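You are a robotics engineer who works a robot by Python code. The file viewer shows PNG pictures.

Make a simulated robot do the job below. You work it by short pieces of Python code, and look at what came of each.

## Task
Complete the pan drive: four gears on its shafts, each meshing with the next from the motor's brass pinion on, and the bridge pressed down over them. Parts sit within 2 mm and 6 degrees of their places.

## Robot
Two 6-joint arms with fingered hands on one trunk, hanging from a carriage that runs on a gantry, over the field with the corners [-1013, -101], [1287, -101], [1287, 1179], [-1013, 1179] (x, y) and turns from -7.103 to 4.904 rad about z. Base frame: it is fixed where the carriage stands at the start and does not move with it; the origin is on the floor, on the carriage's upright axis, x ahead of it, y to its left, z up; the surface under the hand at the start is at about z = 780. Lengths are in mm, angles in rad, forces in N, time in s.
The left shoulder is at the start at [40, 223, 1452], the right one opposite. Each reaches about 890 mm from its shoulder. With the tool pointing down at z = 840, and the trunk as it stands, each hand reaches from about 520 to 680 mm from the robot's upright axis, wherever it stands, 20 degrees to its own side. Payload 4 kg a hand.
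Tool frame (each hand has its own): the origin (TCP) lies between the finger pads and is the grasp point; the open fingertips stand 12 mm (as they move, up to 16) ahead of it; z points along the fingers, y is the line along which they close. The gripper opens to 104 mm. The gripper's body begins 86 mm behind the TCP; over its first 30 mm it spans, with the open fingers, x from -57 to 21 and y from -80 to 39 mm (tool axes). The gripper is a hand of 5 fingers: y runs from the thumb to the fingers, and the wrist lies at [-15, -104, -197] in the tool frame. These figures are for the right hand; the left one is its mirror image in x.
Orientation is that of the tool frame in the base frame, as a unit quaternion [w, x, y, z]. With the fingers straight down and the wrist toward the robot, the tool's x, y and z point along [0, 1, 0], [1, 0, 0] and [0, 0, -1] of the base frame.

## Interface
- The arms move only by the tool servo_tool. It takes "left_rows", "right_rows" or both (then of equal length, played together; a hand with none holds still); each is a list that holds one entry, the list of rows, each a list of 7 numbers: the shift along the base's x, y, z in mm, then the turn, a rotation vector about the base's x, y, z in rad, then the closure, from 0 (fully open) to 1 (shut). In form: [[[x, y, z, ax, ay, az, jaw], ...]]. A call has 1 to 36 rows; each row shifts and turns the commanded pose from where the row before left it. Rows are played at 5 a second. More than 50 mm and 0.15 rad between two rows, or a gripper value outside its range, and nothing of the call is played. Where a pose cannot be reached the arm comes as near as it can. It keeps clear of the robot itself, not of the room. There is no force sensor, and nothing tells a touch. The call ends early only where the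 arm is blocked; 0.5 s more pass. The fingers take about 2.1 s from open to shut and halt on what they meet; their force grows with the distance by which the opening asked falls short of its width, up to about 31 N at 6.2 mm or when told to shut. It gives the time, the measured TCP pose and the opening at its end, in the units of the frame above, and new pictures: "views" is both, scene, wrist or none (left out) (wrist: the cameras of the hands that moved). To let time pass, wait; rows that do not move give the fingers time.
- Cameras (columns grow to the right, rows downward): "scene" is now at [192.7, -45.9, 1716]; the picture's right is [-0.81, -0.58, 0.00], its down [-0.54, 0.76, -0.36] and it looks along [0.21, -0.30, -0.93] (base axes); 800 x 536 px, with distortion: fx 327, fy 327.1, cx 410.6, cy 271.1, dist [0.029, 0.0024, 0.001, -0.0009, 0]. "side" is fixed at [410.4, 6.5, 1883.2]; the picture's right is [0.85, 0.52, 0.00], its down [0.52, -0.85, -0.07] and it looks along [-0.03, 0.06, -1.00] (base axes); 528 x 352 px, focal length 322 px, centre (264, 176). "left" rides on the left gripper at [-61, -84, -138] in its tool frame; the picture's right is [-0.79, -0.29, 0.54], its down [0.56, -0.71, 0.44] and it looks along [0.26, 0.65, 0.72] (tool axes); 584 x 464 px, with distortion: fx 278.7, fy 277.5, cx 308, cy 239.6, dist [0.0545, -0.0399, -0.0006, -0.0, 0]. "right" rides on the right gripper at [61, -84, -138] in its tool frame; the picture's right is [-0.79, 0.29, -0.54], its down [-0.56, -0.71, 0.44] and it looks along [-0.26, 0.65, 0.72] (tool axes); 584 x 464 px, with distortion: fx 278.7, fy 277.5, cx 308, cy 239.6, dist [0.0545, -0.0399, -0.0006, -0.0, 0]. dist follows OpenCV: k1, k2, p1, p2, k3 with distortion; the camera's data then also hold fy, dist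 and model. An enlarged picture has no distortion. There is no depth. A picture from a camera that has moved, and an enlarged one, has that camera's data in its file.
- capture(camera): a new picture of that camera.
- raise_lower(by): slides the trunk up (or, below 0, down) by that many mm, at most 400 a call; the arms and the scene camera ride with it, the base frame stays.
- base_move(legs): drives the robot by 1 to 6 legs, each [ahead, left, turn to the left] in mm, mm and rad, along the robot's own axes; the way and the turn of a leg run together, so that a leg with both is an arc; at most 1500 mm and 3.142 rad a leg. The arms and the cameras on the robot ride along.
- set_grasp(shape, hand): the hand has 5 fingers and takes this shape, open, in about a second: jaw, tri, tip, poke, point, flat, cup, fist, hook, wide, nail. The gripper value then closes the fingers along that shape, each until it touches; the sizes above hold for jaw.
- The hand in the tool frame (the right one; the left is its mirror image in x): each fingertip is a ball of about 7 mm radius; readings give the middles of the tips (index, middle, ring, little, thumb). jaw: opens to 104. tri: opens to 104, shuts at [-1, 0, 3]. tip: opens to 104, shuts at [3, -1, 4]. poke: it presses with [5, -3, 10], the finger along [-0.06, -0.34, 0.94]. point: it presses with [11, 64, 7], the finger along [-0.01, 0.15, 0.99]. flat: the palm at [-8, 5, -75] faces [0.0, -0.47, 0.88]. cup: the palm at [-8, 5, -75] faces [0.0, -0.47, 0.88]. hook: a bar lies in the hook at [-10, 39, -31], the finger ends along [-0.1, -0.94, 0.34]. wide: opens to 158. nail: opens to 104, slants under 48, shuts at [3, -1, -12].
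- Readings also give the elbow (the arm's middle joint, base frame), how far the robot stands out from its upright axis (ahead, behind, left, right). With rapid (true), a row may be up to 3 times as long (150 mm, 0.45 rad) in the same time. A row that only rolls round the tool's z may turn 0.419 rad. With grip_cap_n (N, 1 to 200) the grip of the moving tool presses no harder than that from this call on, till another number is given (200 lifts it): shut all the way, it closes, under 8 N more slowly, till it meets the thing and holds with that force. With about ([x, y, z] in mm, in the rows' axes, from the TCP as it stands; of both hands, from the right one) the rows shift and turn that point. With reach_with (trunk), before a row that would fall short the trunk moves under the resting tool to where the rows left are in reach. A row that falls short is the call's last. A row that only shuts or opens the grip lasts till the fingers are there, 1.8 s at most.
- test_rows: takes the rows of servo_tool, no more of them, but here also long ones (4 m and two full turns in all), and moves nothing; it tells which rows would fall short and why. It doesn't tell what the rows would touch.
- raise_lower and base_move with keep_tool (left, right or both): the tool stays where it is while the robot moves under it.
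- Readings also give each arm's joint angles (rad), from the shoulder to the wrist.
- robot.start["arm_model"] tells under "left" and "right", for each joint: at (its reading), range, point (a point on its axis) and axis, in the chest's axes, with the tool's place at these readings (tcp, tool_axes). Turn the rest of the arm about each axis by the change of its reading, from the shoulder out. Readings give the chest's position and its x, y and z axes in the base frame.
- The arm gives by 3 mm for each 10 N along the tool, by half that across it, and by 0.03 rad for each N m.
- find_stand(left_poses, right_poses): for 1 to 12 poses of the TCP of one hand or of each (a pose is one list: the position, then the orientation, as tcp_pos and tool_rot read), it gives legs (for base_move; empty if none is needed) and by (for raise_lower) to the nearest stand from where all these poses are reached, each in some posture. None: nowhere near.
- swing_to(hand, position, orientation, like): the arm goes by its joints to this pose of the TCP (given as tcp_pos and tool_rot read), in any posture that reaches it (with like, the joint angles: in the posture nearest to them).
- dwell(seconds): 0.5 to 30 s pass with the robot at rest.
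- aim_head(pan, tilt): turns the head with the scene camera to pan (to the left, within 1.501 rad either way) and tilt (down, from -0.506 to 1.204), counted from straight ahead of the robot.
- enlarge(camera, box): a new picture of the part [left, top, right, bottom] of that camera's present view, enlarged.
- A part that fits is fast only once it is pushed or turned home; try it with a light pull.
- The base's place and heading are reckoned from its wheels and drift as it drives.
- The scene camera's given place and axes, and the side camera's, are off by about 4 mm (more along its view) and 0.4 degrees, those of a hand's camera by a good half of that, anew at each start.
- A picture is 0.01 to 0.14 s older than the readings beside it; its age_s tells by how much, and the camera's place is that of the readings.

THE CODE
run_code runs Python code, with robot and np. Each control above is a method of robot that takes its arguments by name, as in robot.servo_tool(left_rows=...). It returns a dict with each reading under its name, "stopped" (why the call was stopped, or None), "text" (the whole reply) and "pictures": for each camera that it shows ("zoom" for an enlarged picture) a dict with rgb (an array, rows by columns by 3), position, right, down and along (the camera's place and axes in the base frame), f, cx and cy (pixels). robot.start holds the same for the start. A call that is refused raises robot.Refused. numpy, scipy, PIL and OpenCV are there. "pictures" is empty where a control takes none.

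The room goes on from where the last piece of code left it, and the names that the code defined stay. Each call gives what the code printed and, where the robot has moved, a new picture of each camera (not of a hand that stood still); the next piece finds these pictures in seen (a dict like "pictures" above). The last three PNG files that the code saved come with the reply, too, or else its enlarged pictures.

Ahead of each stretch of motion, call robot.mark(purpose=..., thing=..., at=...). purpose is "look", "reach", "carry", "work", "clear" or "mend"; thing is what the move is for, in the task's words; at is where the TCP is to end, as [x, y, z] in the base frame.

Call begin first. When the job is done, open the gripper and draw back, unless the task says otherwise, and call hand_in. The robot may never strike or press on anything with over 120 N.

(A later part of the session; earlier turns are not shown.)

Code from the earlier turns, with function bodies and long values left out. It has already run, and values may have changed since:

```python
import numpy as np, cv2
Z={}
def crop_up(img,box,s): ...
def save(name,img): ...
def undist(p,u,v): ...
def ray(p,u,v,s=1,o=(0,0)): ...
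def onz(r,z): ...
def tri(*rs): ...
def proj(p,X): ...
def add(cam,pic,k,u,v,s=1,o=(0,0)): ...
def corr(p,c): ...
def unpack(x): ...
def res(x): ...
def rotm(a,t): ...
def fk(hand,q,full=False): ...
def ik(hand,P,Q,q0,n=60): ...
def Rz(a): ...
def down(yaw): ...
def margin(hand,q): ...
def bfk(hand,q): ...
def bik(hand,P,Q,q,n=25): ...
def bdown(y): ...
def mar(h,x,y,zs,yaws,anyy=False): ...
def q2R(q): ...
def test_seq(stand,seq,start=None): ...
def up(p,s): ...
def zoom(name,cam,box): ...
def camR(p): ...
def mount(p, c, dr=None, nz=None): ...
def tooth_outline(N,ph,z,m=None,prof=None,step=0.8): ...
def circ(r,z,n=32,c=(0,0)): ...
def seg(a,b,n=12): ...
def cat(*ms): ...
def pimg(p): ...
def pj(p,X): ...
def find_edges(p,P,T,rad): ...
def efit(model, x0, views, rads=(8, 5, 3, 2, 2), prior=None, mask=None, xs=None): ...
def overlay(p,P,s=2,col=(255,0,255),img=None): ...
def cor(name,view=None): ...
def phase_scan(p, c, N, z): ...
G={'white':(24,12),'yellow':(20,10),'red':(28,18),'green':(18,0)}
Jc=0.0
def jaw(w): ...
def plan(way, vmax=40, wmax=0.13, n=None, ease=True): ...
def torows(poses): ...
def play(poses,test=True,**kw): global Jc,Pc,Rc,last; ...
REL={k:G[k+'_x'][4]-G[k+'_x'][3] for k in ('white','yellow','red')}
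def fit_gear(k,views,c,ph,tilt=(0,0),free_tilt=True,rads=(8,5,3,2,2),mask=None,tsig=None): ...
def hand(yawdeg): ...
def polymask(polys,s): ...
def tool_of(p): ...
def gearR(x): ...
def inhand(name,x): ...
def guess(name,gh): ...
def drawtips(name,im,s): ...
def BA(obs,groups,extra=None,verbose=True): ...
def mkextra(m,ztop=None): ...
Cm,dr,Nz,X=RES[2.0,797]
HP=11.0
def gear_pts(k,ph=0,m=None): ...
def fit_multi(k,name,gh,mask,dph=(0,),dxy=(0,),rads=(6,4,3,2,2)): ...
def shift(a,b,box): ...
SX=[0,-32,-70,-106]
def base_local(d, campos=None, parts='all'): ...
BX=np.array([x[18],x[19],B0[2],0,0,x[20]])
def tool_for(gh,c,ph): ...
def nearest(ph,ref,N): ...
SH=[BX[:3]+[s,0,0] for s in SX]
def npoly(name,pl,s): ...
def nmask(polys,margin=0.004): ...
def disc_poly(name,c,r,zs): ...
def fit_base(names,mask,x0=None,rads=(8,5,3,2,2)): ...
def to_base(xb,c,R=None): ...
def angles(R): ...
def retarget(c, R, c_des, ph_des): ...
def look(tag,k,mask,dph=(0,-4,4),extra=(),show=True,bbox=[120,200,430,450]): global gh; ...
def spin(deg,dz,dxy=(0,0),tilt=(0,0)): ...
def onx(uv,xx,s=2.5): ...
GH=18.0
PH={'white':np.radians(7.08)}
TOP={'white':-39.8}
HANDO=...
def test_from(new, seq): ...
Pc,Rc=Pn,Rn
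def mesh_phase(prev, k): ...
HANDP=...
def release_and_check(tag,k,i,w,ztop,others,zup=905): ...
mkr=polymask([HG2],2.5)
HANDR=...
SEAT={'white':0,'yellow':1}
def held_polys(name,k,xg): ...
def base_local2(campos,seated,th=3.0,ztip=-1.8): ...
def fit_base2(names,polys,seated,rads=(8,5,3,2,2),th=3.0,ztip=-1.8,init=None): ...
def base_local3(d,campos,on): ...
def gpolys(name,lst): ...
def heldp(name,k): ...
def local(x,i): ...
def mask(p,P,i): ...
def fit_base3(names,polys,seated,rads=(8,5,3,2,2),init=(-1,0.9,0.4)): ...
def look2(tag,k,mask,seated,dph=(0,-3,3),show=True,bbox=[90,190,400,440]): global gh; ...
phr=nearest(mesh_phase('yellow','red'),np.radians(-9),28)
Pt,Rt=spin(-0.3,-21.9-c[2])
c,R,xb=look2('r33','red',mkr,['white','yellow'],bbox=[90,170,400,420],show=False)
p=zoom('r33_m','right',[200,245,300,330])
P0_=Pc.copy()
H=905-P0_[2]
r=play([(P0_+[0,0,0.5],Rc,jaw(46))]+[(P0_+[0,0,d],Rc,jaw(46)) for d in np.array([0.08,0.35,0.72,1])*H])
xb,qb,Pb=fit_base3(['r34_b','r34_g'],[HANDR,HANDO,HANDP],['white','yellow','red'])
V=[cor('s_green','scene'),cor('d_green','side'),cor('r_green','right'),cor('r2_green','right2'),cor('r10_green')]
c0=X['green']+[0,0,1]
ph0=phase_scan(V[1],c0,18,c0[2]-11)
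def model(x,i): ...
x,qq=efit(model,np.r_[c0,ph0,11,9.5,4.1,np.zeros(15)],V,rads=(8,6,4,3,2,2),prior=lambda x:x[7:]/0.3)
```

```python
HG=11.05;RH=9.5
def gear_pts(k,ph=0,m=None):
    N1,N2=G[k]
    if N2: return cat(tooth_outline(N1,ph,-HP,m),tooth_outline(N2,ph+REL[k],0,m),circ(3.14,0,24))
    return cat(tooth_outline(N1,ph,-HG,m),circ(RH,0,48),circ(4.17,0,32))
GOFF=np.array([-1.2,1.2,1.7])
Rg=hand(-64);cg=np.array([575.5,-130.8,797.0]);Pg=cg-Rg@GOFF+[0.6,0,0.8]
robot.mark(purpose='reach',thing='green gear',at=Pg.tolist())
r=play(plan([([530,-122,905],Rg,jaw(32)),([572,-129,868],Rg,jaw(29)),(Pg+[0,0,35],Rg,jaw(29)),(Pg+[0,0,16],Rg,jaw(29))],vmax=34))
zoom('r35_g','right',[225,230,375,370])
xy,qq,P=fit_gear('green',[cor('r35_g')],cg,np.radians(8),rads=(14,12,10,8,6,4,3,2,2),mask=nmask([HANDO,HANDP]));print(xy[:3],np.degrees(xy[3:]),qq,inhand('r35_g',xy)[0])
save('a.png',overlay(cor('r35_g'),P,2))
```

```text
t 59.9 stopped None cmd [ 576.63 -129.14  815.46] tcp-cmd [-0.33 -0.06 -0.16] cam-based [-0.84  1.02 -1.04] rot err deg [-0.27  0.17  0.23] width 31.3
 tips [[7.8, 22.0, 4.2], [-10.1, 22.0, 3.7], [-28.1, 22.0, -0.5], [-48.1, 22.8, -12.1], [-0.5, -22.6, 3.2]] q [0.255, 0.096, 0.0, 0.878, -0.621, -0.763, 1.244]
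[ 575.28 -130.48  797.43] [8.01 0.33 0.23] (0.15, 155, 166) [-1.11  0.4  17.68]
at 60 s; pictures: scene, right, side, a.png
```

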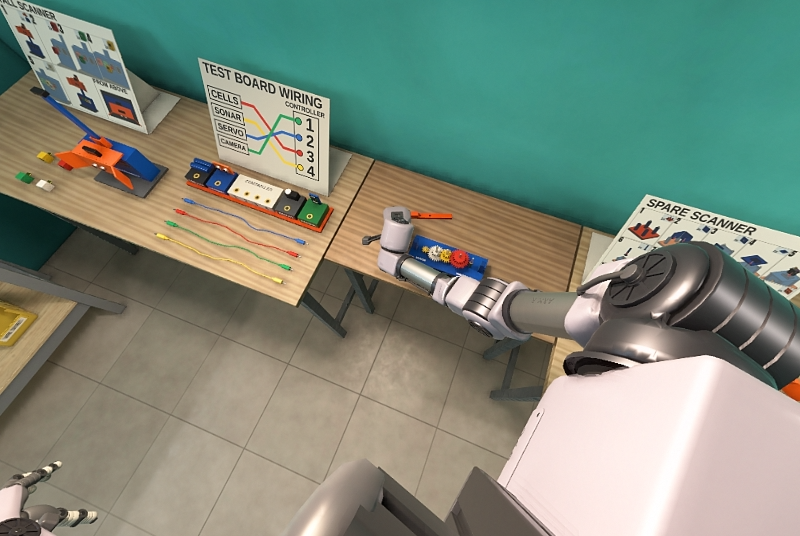

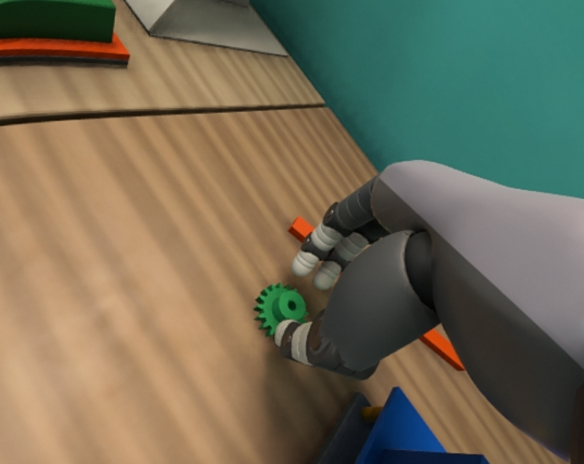

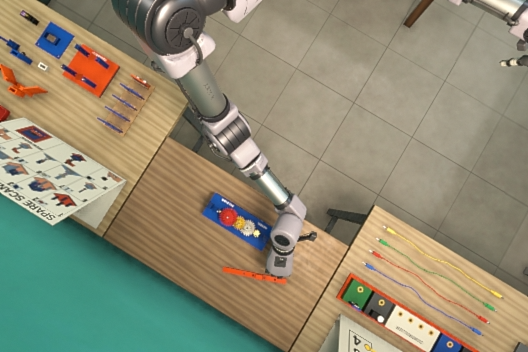

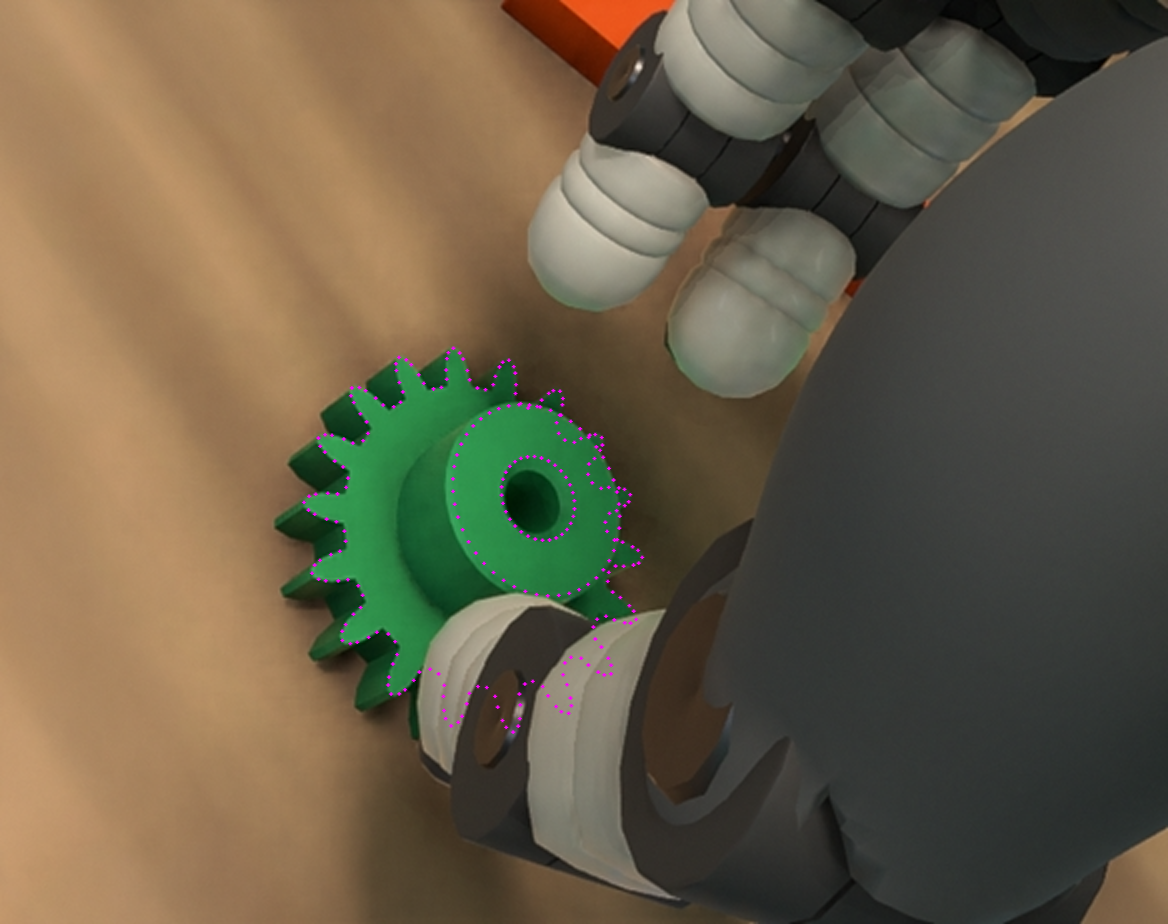

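```python
def gear_pts(k,ph=0,m=None):
    N1,N2=G[k]
    if N2: return cat(tooth_outline(N1,ph,-HP,m),tooth_outline(N2,ph+REL[k],0,m),circ(3.14,0,24))
    return cat(tooth_outline(N1,ph,-HG,m),circ(RH,0,48),circ(10,-0.5,48),circ(4.17,0,32),circ(3.14,-1.0,40))
xy,qq,P=fit_gear('green',[cor('r35_g')],xy[:3],xy[3],rads=(3,2,2),mask=nmask([HANDO,HANDP]));print(xy[:3],np.degrees(xy[3:]),qq,inhand('r35_g',xy)[0])
gh=inhand('r35_g',xy)
Pg=Pc+Rc@(gh[0]-GOFF)
poses=plan([(Pg,Rc,jaw(26))],vmax=6)
r=play(poses+[(Pg,Rc,jaw(26)),(Pg,Rc,jaw(9)),(Pg,Rc,jaw(9)),(Pg,Rc,jaw(9))],grip_cap_n=10)
zoom('r36_g','right',[240,240,370,360])
HANDG=npoly('r18_g',[(595,390),(640,250),(700,50),(1460,-400),(2500,0),(2500,1300),(510,1300),(510,900),(515,760),(560,680),(650,640),(750,660),(830,650),(900,590),(850,555),(775,500),(765,440),(690,455),(620,435)],2.5)
mkgr=nmask([HANDG])
xg,qq,P=fit_multi('green','r36_g',(GOFF,gh[1]),mkgr,dph=(0,-4,4),dxy=(0,-1,1));gh=inhand('r36_g',xg)
print(xg[:3],np.degrees(xg[3:]),qq,gh[0])
save('a.png',drawtips('r36_g',overlay(cor('r36_g'),P,2.5),2.5))
```

```text
[ 575.22 -130.73  796.95] [8.05 0.08 0.06] (0.14, 224, 237) [-1.28  0.59 18.18]
t 62.8 stopped None cmd [ 576.54 -129.14  798.97] tcp-cmd [ 0.66 -1.46  0.23] cam-based [ 0.44 -0.78 -0.85] rot err deg [-0.22 -0.06  0.13] width 13.8
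 tips [[7.2, 13.7, 3.9], [-10.2, 15.6, 4.2], [-27.1, 8.7, -0.3], [-45.6, 9.4, -11.9], [0.3, -14.0, 2.8]] q [0.288, 0.096, 0.0, 0.763, -0.675, -0.695, 1.316]
[ 576.06 -133.57  796.69] [ 6.43 -1.23 -0.24] (0.13, 135, 140) [-2.33  1.94  2.1 ]
at 63 s; pictures: scene, right, side, a.png
```

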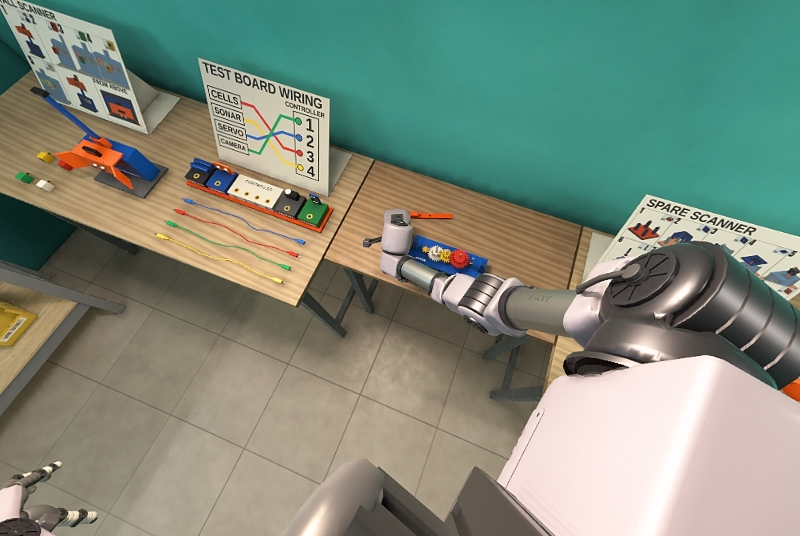

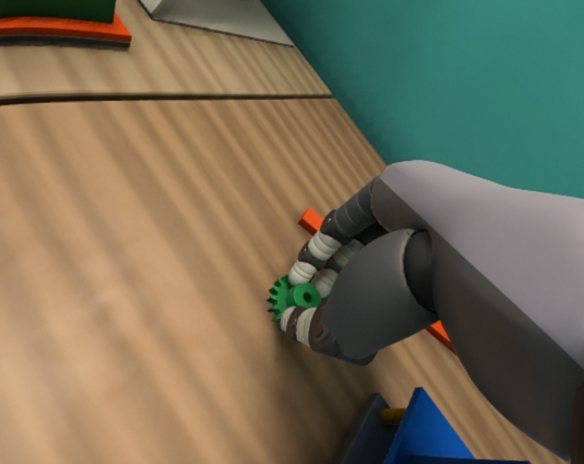

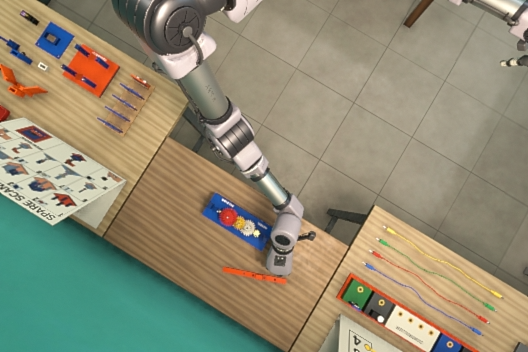

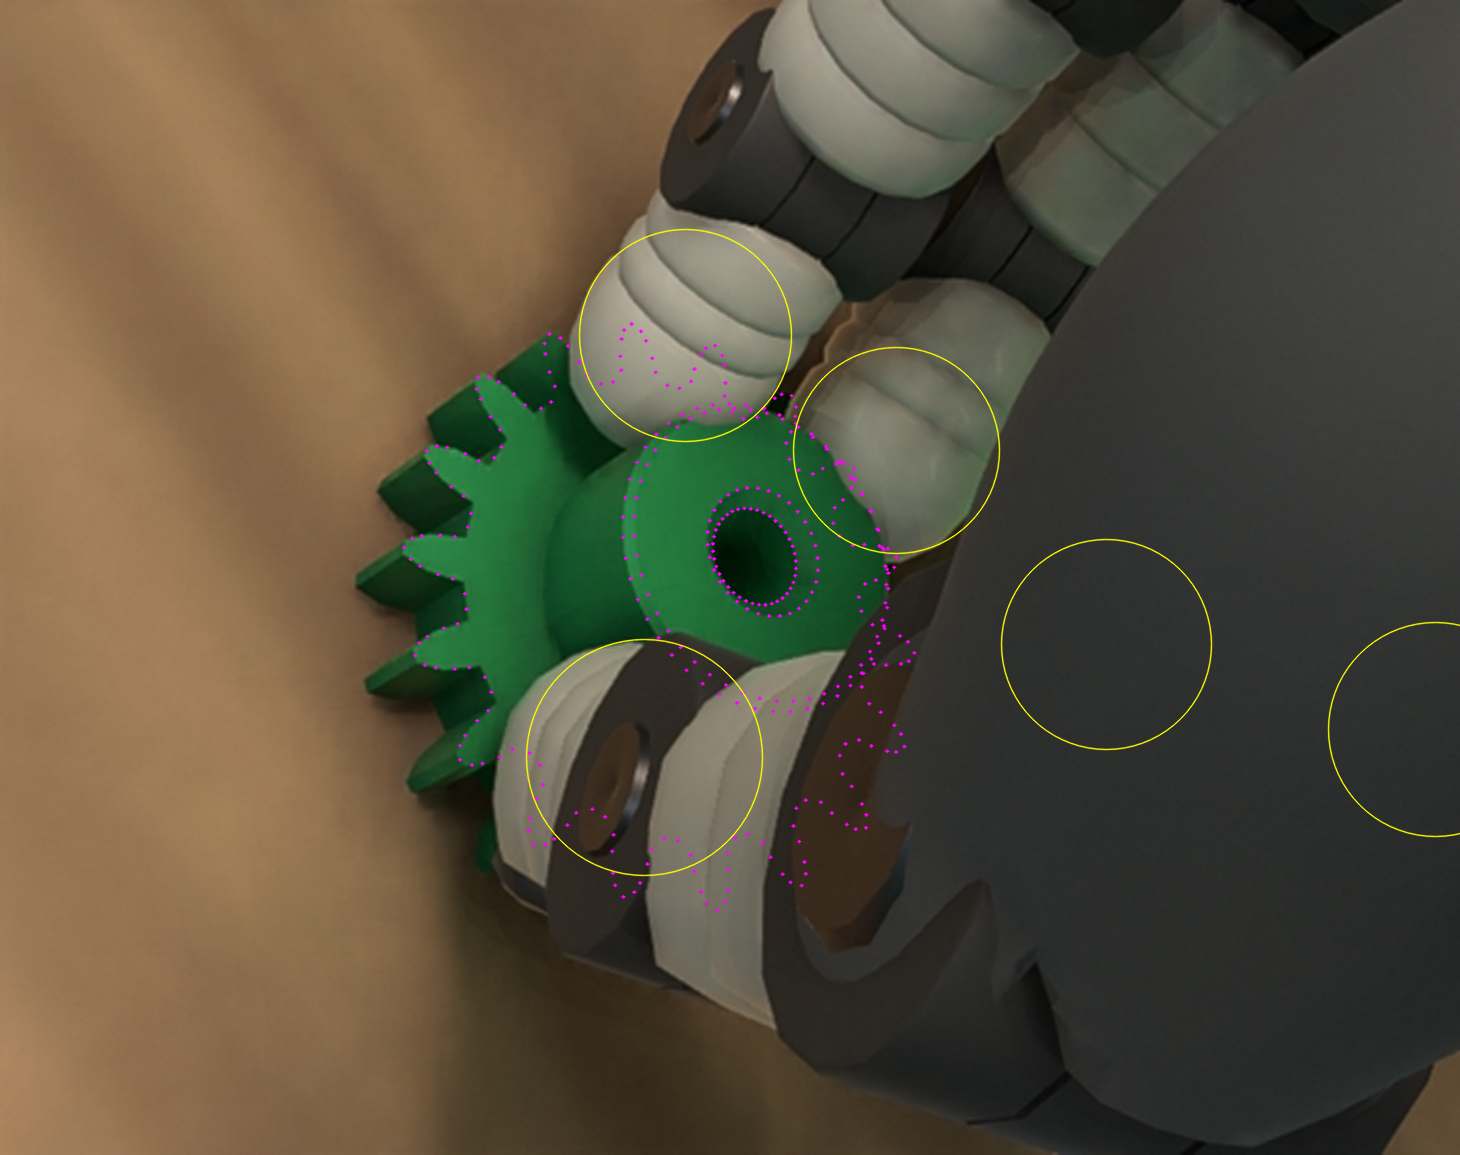

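```python
def green_side(camloc):
    # bottom outline and tip edges of the teeth that face the camera (gear frame)
    P,T=tooth_outline(18,0,-GH);n=np.c_[T[:,1],-T[:,0],0*T[:,0]];v=camloc-P;v[:,2]=0;v/=np.linalg.norm(v,axis=1)[:,None]
    rad=P.copy();rad[:,2]=0;rr=np.linalg.norm(rad,axis=1);rad/=rr[:,None]
    k=((n*v).sum(1)>0.25)&((rad*v).sum(1)>0.45)&(rr>17);ms=[(P[k],T[k])]
    for i in range(18):
        a=2*np.pi*i/18;e=np.array([np.cos(a),np.sin(a),0]);t=np.array([-e[1],e[0],0]);vv=camloc-e*19.7;vv[2]=0;vv/=np.linalg.norm(vv)
        if e@vv>0.4:
            for sg in(-1,1): ms.append(seg(e*19.69+sg*t*0.465+[0,0,-11.8],e*19.69+sg*t*0.465+[0,0,-17.3],4))
    return cat(*ms)
_gp=gear_pts
GS=green_side(gearR(xg).T@(cor('r36_g')['position']-xg[:3]))
def gear_pts(k,ph=0,m=None): return cat(_gp(k,ph,m),GS) if (k=='green' and USEGS) else _gp(k,ph,m)
USEGS=True
xg,qq,P=fit_multi('green','r36_g',gh,mkgr);gh=inhand('r36_g',xg);print(xg[:3],np.degrees(xg[3:]),qq,gh[0])
phg=nearest(mesh_phase('red','green'),np.radians(11),18);print(np.degrees(phg))
robot.mark(purpose='carry',thing='green gear to the fourth shaft',at=[318,-99,872])
r=play(plan([(Pc+[0,0,30],Rc,Jc)],vmax=14))
zoom('r37_g','right',[240,240,370,360])
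xg,qq,P=fit_multi('green','r37_g',gh,mkgr,dph=(0,-3,3),dxy=(0,-1,1));g2=inhand('r37_g',xg)
print(xg[:3],np.degrees(xg[3:]),qq,g2[0])
save('b.png',overlay(cor('r37_g'),P,2))
if qq[0]<0.25 and np.linalg.norm(g2[0]-gh[0])<1.5:
    gh=g2
    Pt,Rt=tool_for(gh,SH[3]+[0,0,GH+6],phg);Pt=Pt+[0.0,0.6,1.0];print(Pt)
    r=play(plan([([572,-128,872],Rc,Jc),([535,-120,914],Rt,Jc),(Pt+[10,0,6],Rt,Jc),(Pt,Rt,Jc)],vmax=32))
    HANDR_=HANDR;HANDR=HANDG
    if r: c,R,xb=look2('r38','green',mkgr,['white','yellow','red'],bbox=[90,130,420,440])
```

```text
[ 576.06 -133.61  796.65] [ 6.45 -1.29 -0.18] (0.13, 178, 185) [-2.35  1.97  2.15]
11.990974476573218
t 64.1 stopped None cmd [ 576.54 -129.14  828.97] tcp-cmd [-0.44 -0.76 -1.17] cam-based [-0.36  0.62 -2.35] rot err deg [-0.22 -0.06  0.13] width 12.3
 tips [[7.5, 13.0, 4.0], [-10.7, 15.9, 4.0], [-27.1, 8.7, -0.3], [-45.6, 9.4, -11.9], [-0.2, -12.9, 2.7]] q [0.232, 0.098, 0.0, 0.958, -0.586, -0.81, 1.201]
[ 574.43 -131.44  824.27] [ 7.39 -0.63 -1.4 ] (0.14, 183, 192) [-2.76  1.12  2.85]
[318.7  -98.02 909.68]
t 67.0 stopped None cmd [318.7  -98.02 909.68] tcp-cmd [ 0.6  -0.88 -0.18] cam-based [ 1.41  0.59 -1.06] rot err deg [-0.27 -0.03  0.2 ] width 11.6
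 tips [[7.5, 13.0, 4.0], [-10.7, 15.9, 4.0], [-27.1, 8.7, -0.3], [-45.6, 9.4, -11.9], [0.0, -14.3, 3.2]] q [-0.644, 0.375, 0.0, 1.965, -0.349, -0.986, 1.218]
gear fit (0.12, 179, 192) in hand [-3.    0.9   2.89] moved [-0.23 -0.22  0.04] [-1.    0.15  0.73]
base fit (0.19, 827, 882) [0.8  1.28 0.31] [ 0.11 -0.   -0.01] seated [([-0.01, 0.28, 0.18], np.float64(6.98)), ([0.07, 0.35, 0.12], np.float64(-0.4)), ([0.21, 0.03, 0.13], np.float64(-9.79))] 
 GEAR in base [-105.47   -0.39   23.91] [11.36 -1.07 -0.7 ]
at 67 s; pictures: scene, right, side, b.png, a.png
```

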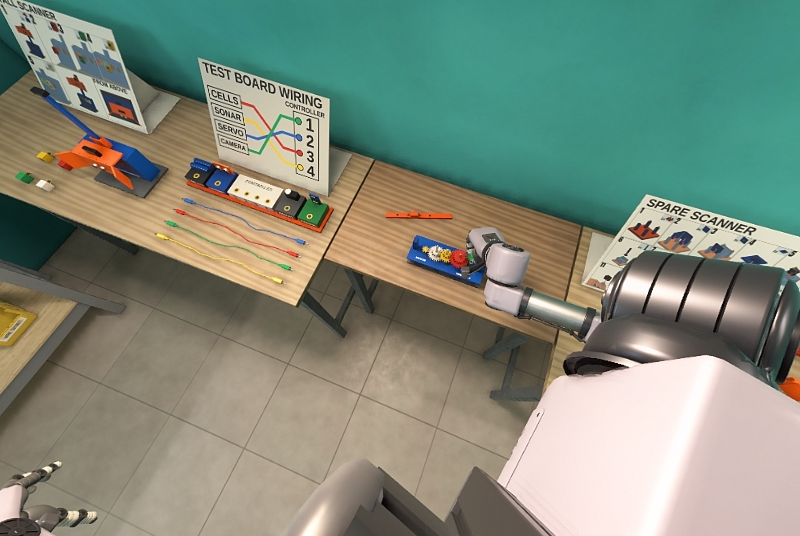

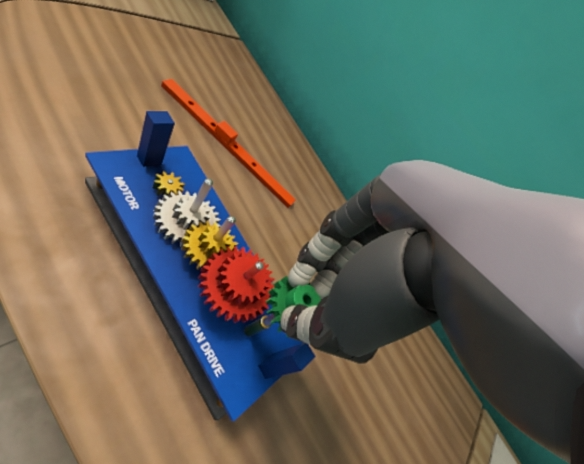

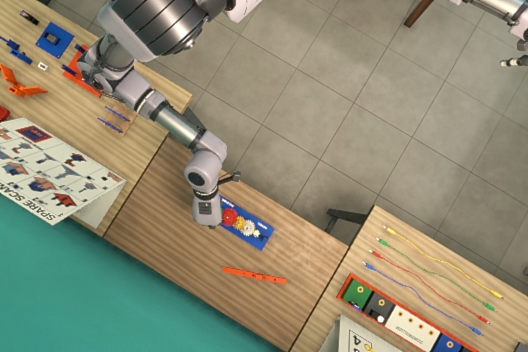

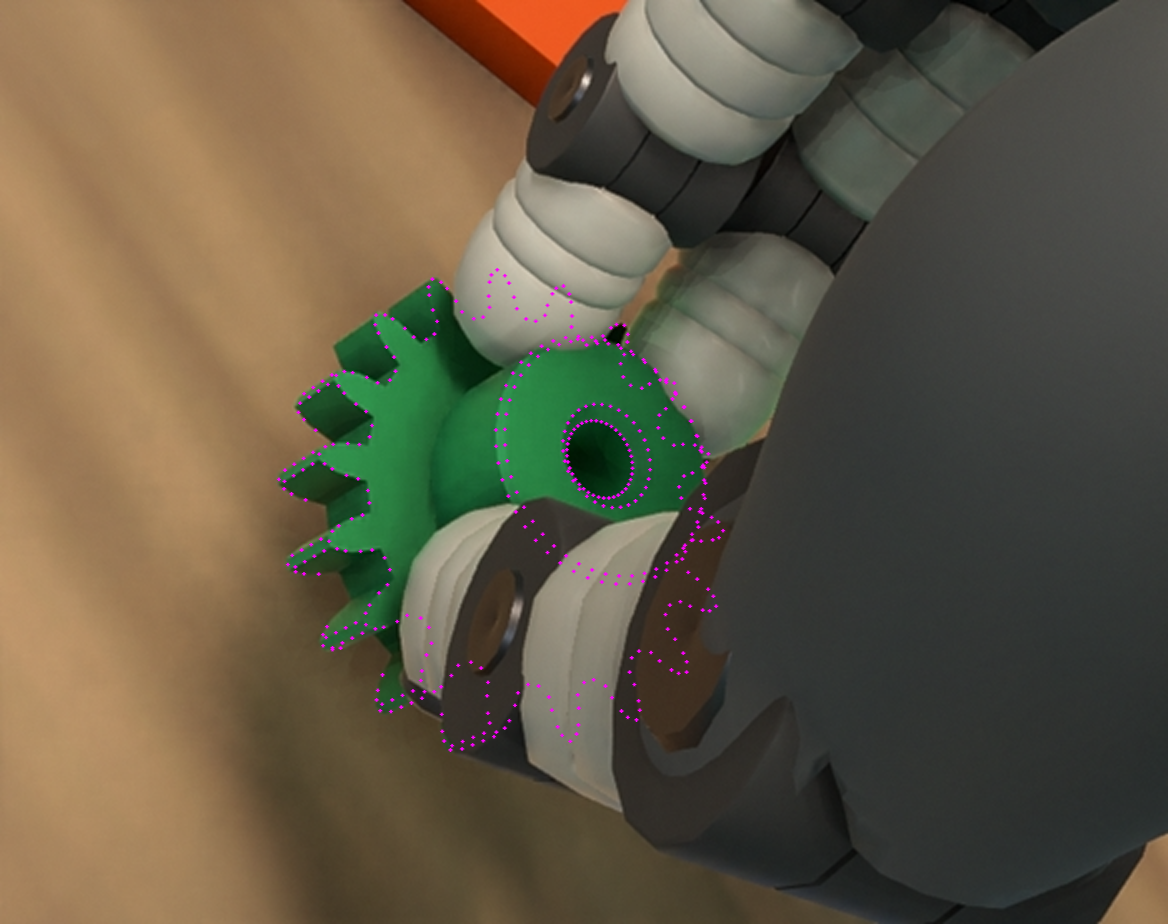

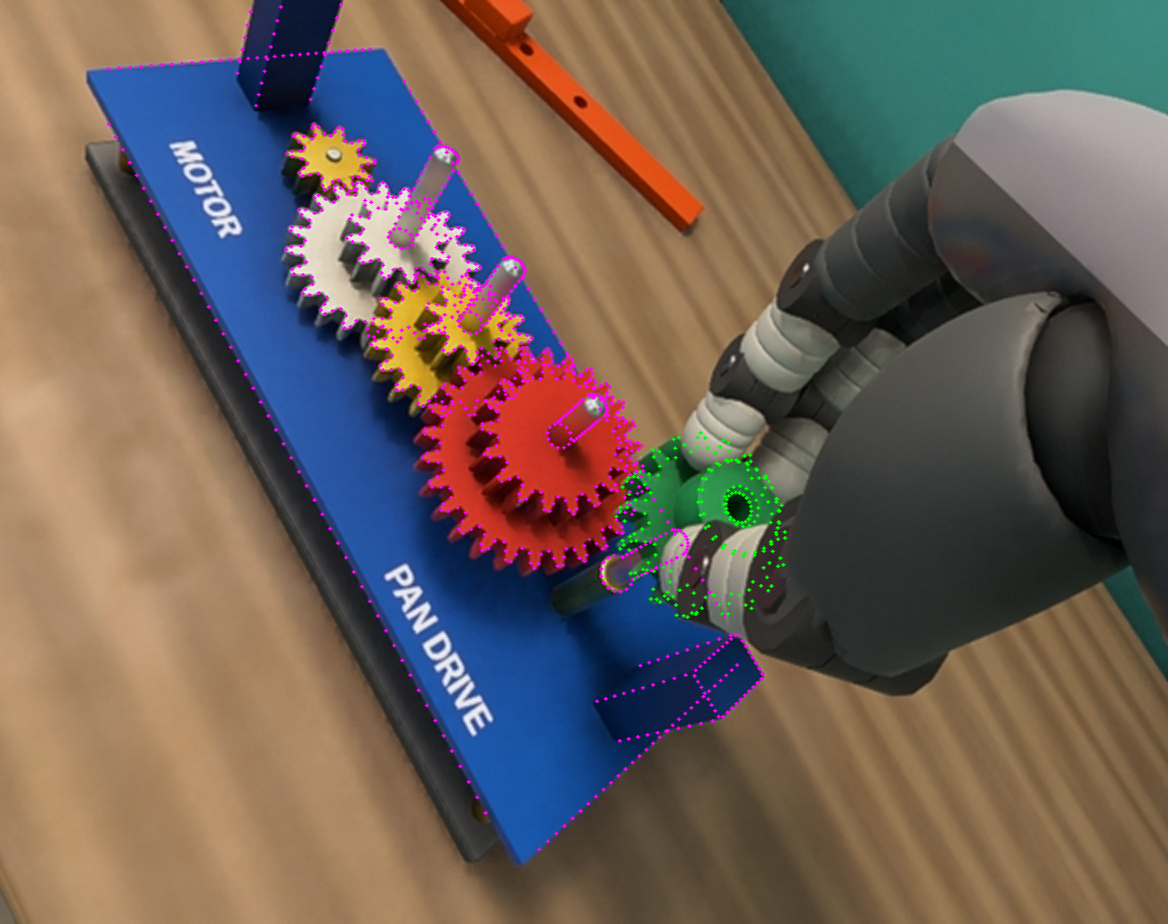

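```python
Pt,Rt=retarget(c,R,[SX[3]+0.15,0.15,GH+2.2],phg)
r=play(plan([(Pt,Rt,Jc)],n=2,ease=False))
c,R,xb=look2('r39','green',mkgr,['white','yellow','red'],bbox=[90,130,420,440],show=False)
if np.hypot(c[0]-SX[3],c[1])<1.2 and np.abs(angles(R)[1:]).max()<0.8:
    Pt,Rt=spin(np.degrees(phg)-angles(R)[0],-1.0,(0.7*(SX[3]+0.15-c[0]),0.7*(0.15-c[1])))
    r=play([(Pt,Rt,Jc)]+[(Pt-[0,0,d],Rt,Jc) for d in (2,4,6.5,9,12)])
    c,R,xb=look2('r40','green',mkgr,['white','yellow','red'],bbox=[90,130,420,440])
```

```text
t 67.8 stopped None cmd [318.33 -97.51 905.98] tcp-cmd [-0.63 -0.29 -1.08] cam-based [-1.63 -0.71  0.  ] rot err deg [-0.01 -0.37  0.03] width 11.6
 tips [[7.5, 13.0, 4.0], [-10.7, 15.9, 4.0], [-27.1, 8.7, -0.3], [-45.6, 9.4, -11.9], [0.0, -14.3, 3.2]] q [-0.642, 0.386, 0.0, 1.962, -0.312, -0.986, 1.203]
gear fit (0.13, 179, 194) in hand [-3.03  0.9   2.9 ] moved [-0.03  0.    0.02] [-0.04 -0.03  0.01]
base fit (0.19, 802, 862) [-1.61 -0.42  1.1 ] [ 0.02  0.03 -0.02] seated [([-0.01, 0.31, 0.17], np.float64(6.94)), ([0.04, 0.38, 0.12], np.float64(-0.39)), ([0.21, 0.07, 0.11], np.float64(-9.81))] 
 GEAR in base [-106.32    0.42   20.4 ] [11.83  0.   -0.22]
t 69.3 stopped None cmd [318.65 -97.69 892.98] tcp-cmd [ 0.45  0.49 -0.98] cam-based [-0.26 -0.55 -0.2 ] rot err deg [-0.03 -0.25  0.34] width 11.6
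 tips [[7.5, 13.0, 4.0], [-10.7, 15.9, 4.0], [-27.1, 8.7, -0.3], [-45.6, 9.4, -11.9], [0.0, -14.3, 3.2]] q [-0.625, 0.367, 0.0, 1.913, -0.325, -0.946, 1.192]
gear fit (0.14, 166, 189) in hand [-3.    0.7   2.58] moved [ 0.03 -0.2  -0.33] [ 0.06 -1.26  0.12]
base fit (0.21, 740, 829) [-0.56  0.03  0.85] [ 0.03  0.1  -0.06] seated [([-0.01, 0.27, 0.12], np.float64(7.0)), ([0.03, 0.43, 0.2], np.float64(-0.43)), ([0.21, 0.07, 0.11], np.float64(-9.81))] 
 GEAR in base [-105.55    0.15    7.53] [12.17 -0.54  0.92]
at 69 s; pictures: scene, right, side, a.png
```

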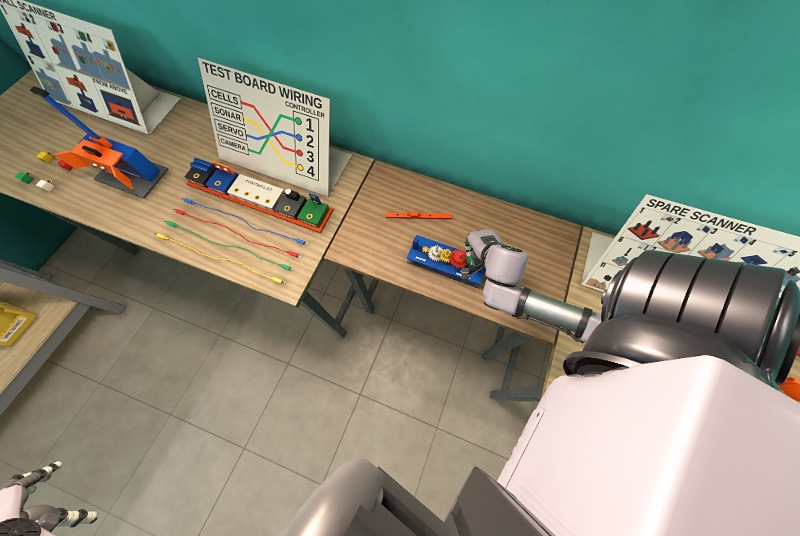

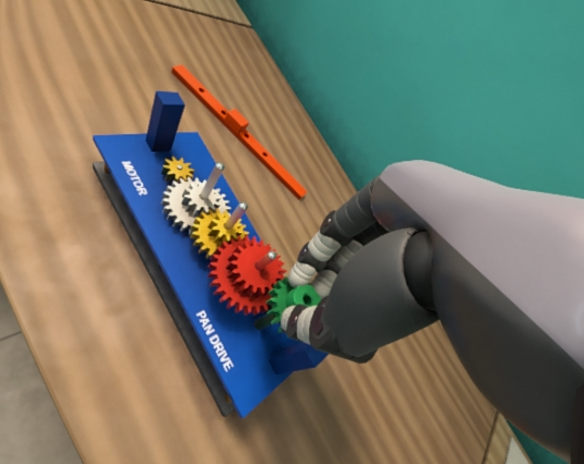

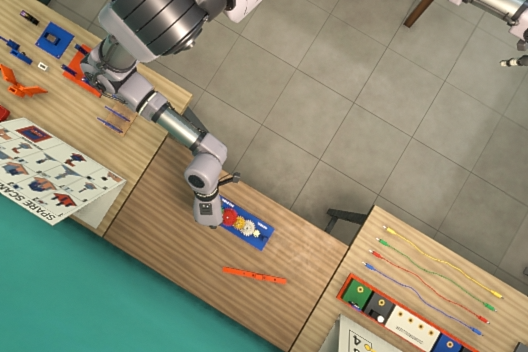

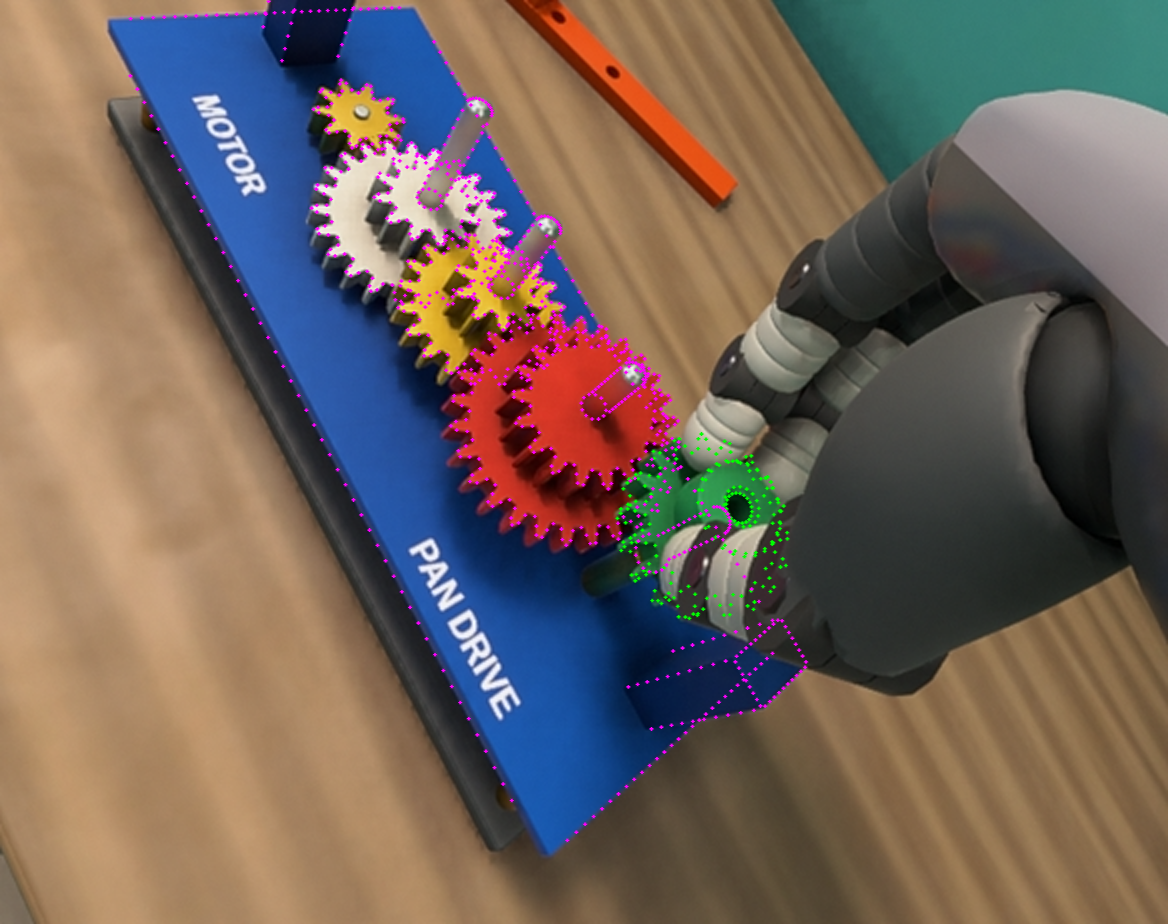

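```python
Pt,Rt=spin(-0.15,-11.9-c[2],(-0.3,0),(0.2,-0.3))
r=play(plan([(Pt,Rt,Jc)],vmax=3.6))
c,R,xb=look2('r41','green',mkgr,['white','yellow','red'],bbox=[90,110,420,420],show=False)
p=zoom('r41_m','right',[225,235,335,335]);save('b.png',up(p,2))
```

```text
t 71.2 stopped None cmd [318.35 -97.71 873.57] tcp-cmd [ 0.65 -0.89 -1.27] cam-based [-0.21 -0.03 -1.4 ] rot err deg [-0.34  0.01  0.49] width 11.6
 tips [[7.5, 13.0, 4.0], [-10.7, 15.9, 4.0], [-27.1, 8.7, -0.3], [-45.6, 9.4, -11.9], [0.0, -14.3, 3.2]] q [-0.602, 0.339, 0.0, 1.838, -0.351, -0.89, 1.194]
gear fit (0.19, 156, 182) in hand [-3.    0.69  2.58] moved [ 0.   -0.01  0.01] [-0.35  1.23 -0.26]
base fit (0.19, 724, 791) [-0.5   0.12  0.26] [ 0.07  0.02 -0.01] seated [([-0.02, 0.28, 0.05], np.float64(7.03)), ([0.01, 0.43, 0.09], np.float64(-0.39)), ([0.17, 0.05, -0.04], np.float64(-9.87))] 
 GEAR in base [-105.87    0.05  -11.89] [12.47 -0.27 -0.34]
at 71 s; pictures: scene, right, side, b.png
```

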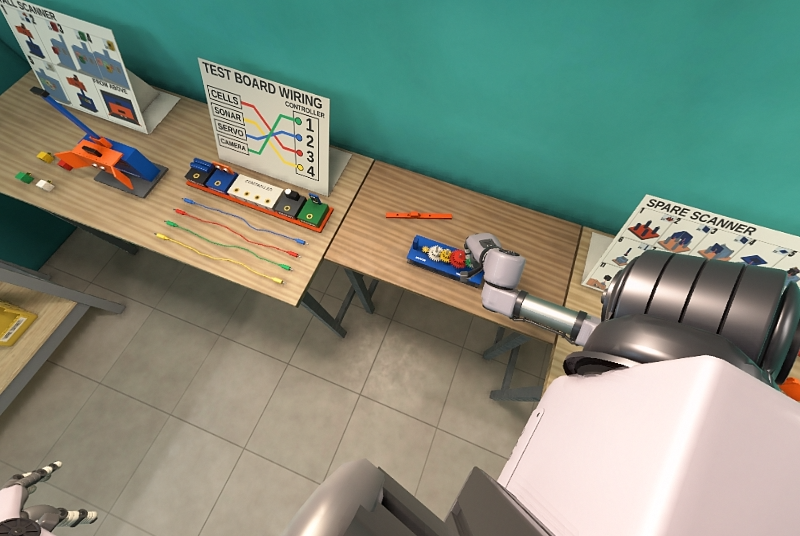

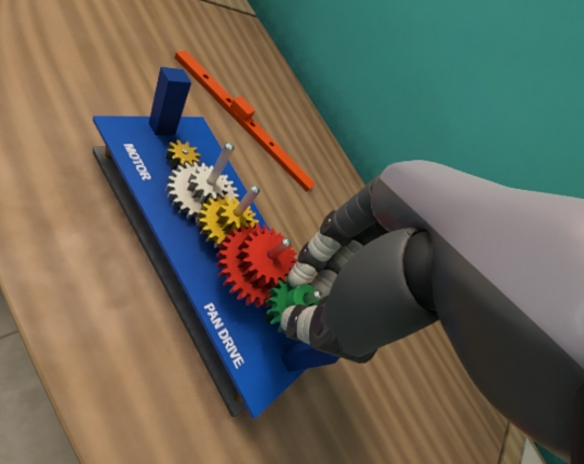

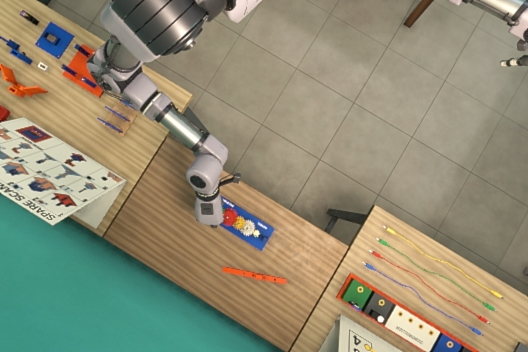

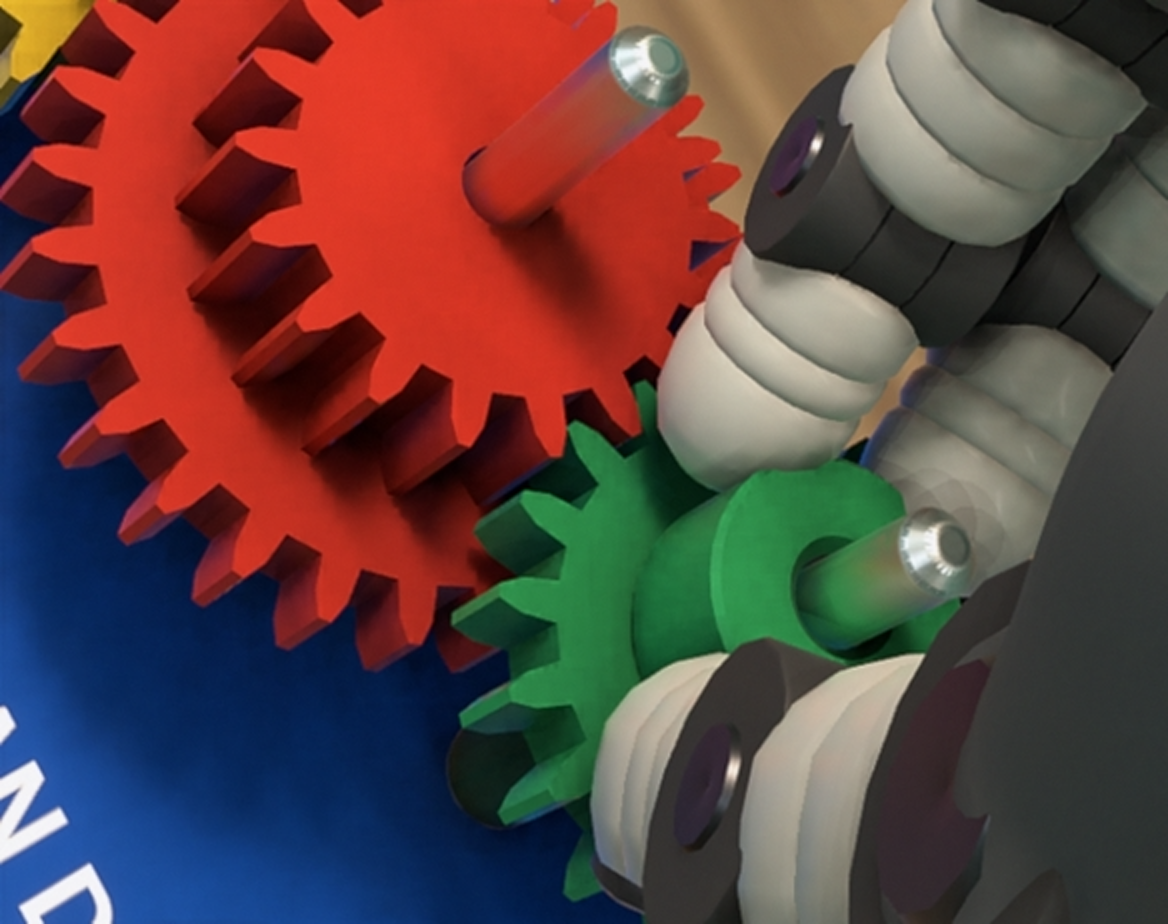

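```python
robot.mark(purpose='clear',thing='green gear',at=[318,-98,908])
P0_=Pc.copy();H=908-P0_[2]
r=play([(P0_+[0,0,0.5],Rc,jaw(27))]+[(P0_+[0,0,d],Rc,jaw(30)) for d in np.array([0.1,0.38,0.74,1])*H])
zoom('r42_g','right',[195,225,340,370]);zoom('r42_b','right',[90,130,420,440])
USEGS=False;PH['green']=np.radians(12.4);TOP['green']=-12.8;HANDR=HANDR_
xb,qb,Pb=fit_base3(['r42_b','r42_g'],[HANDO,HANDP],['white','yellow','red','green']);print(qb,xb[:3]-BX[:3],[(xb[6+4*j:9+4*j].round(2).tolist(),round(np.degrees(xb[9+4*j]),2)) for j in range(4)],TOP)
xw,qq,P=fit_gear('green',[cor('r42_g')],xb[:3]+[SX[3],0.2,-12.8],PH['green'],rads=(6,4,3,2,2),mask=nmask([HANDO,HANDP]));print(qq,to_base(xb,xw[:3])[0],np.degrees(xw[3:]))
save('a.png',overlay(cor('r42_g'),P,2))
zoom('r42_br','right',[150,70,310,215]);save('b.png',up(Z['r42_br'],2.5))
zoom('s42_br','scene',[380,195,460,240]);save('c.png',up(Z['s42_br'],2))
```

```text
t 73.7 stopped None cmd [318.35 -97.71 908.  ] tcp-cmd [-0.45 -1.09 -0.2 ] cam-based [ 0.89  0.17 -1.83] rot err deg [-0.46 -0.02  0.49] width 28.2
 tips [[6.9, 22.7, 3.5], [-9.9, 22.0, 4.7], [-28.4, 21.9, 0.1], [-49.0, 22.7, -11.6], [0.0, -22.9, 2.2]] q [-0.646, 0.394, 0.0, 1.969, -0.305, -0.986, 1.197]
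(0.34, 1047, 1383) [ 0.67  0.31 -0.11] [([-0.02, 0.01, 0.22], np.float64(9.74)), ([-1.67, 0.04, -0.17], np.float64(0.19)), ([-1.09, 0.06, -0.1], np.float64(-8.2)), ([-0.1, 0.07, -0.04], np.float64(10.22))] {'white': -39.8, 'yellow': np.float64(-30.519037039932414), 'red': -21.8, 'green': -12.8}
(0.17, 194, 214) [-106.13    0.06  -12.85] [10.24  0.24 -0.05]
at 74 s; pictures: scene, right, side, a.png, b.png, c.png
```

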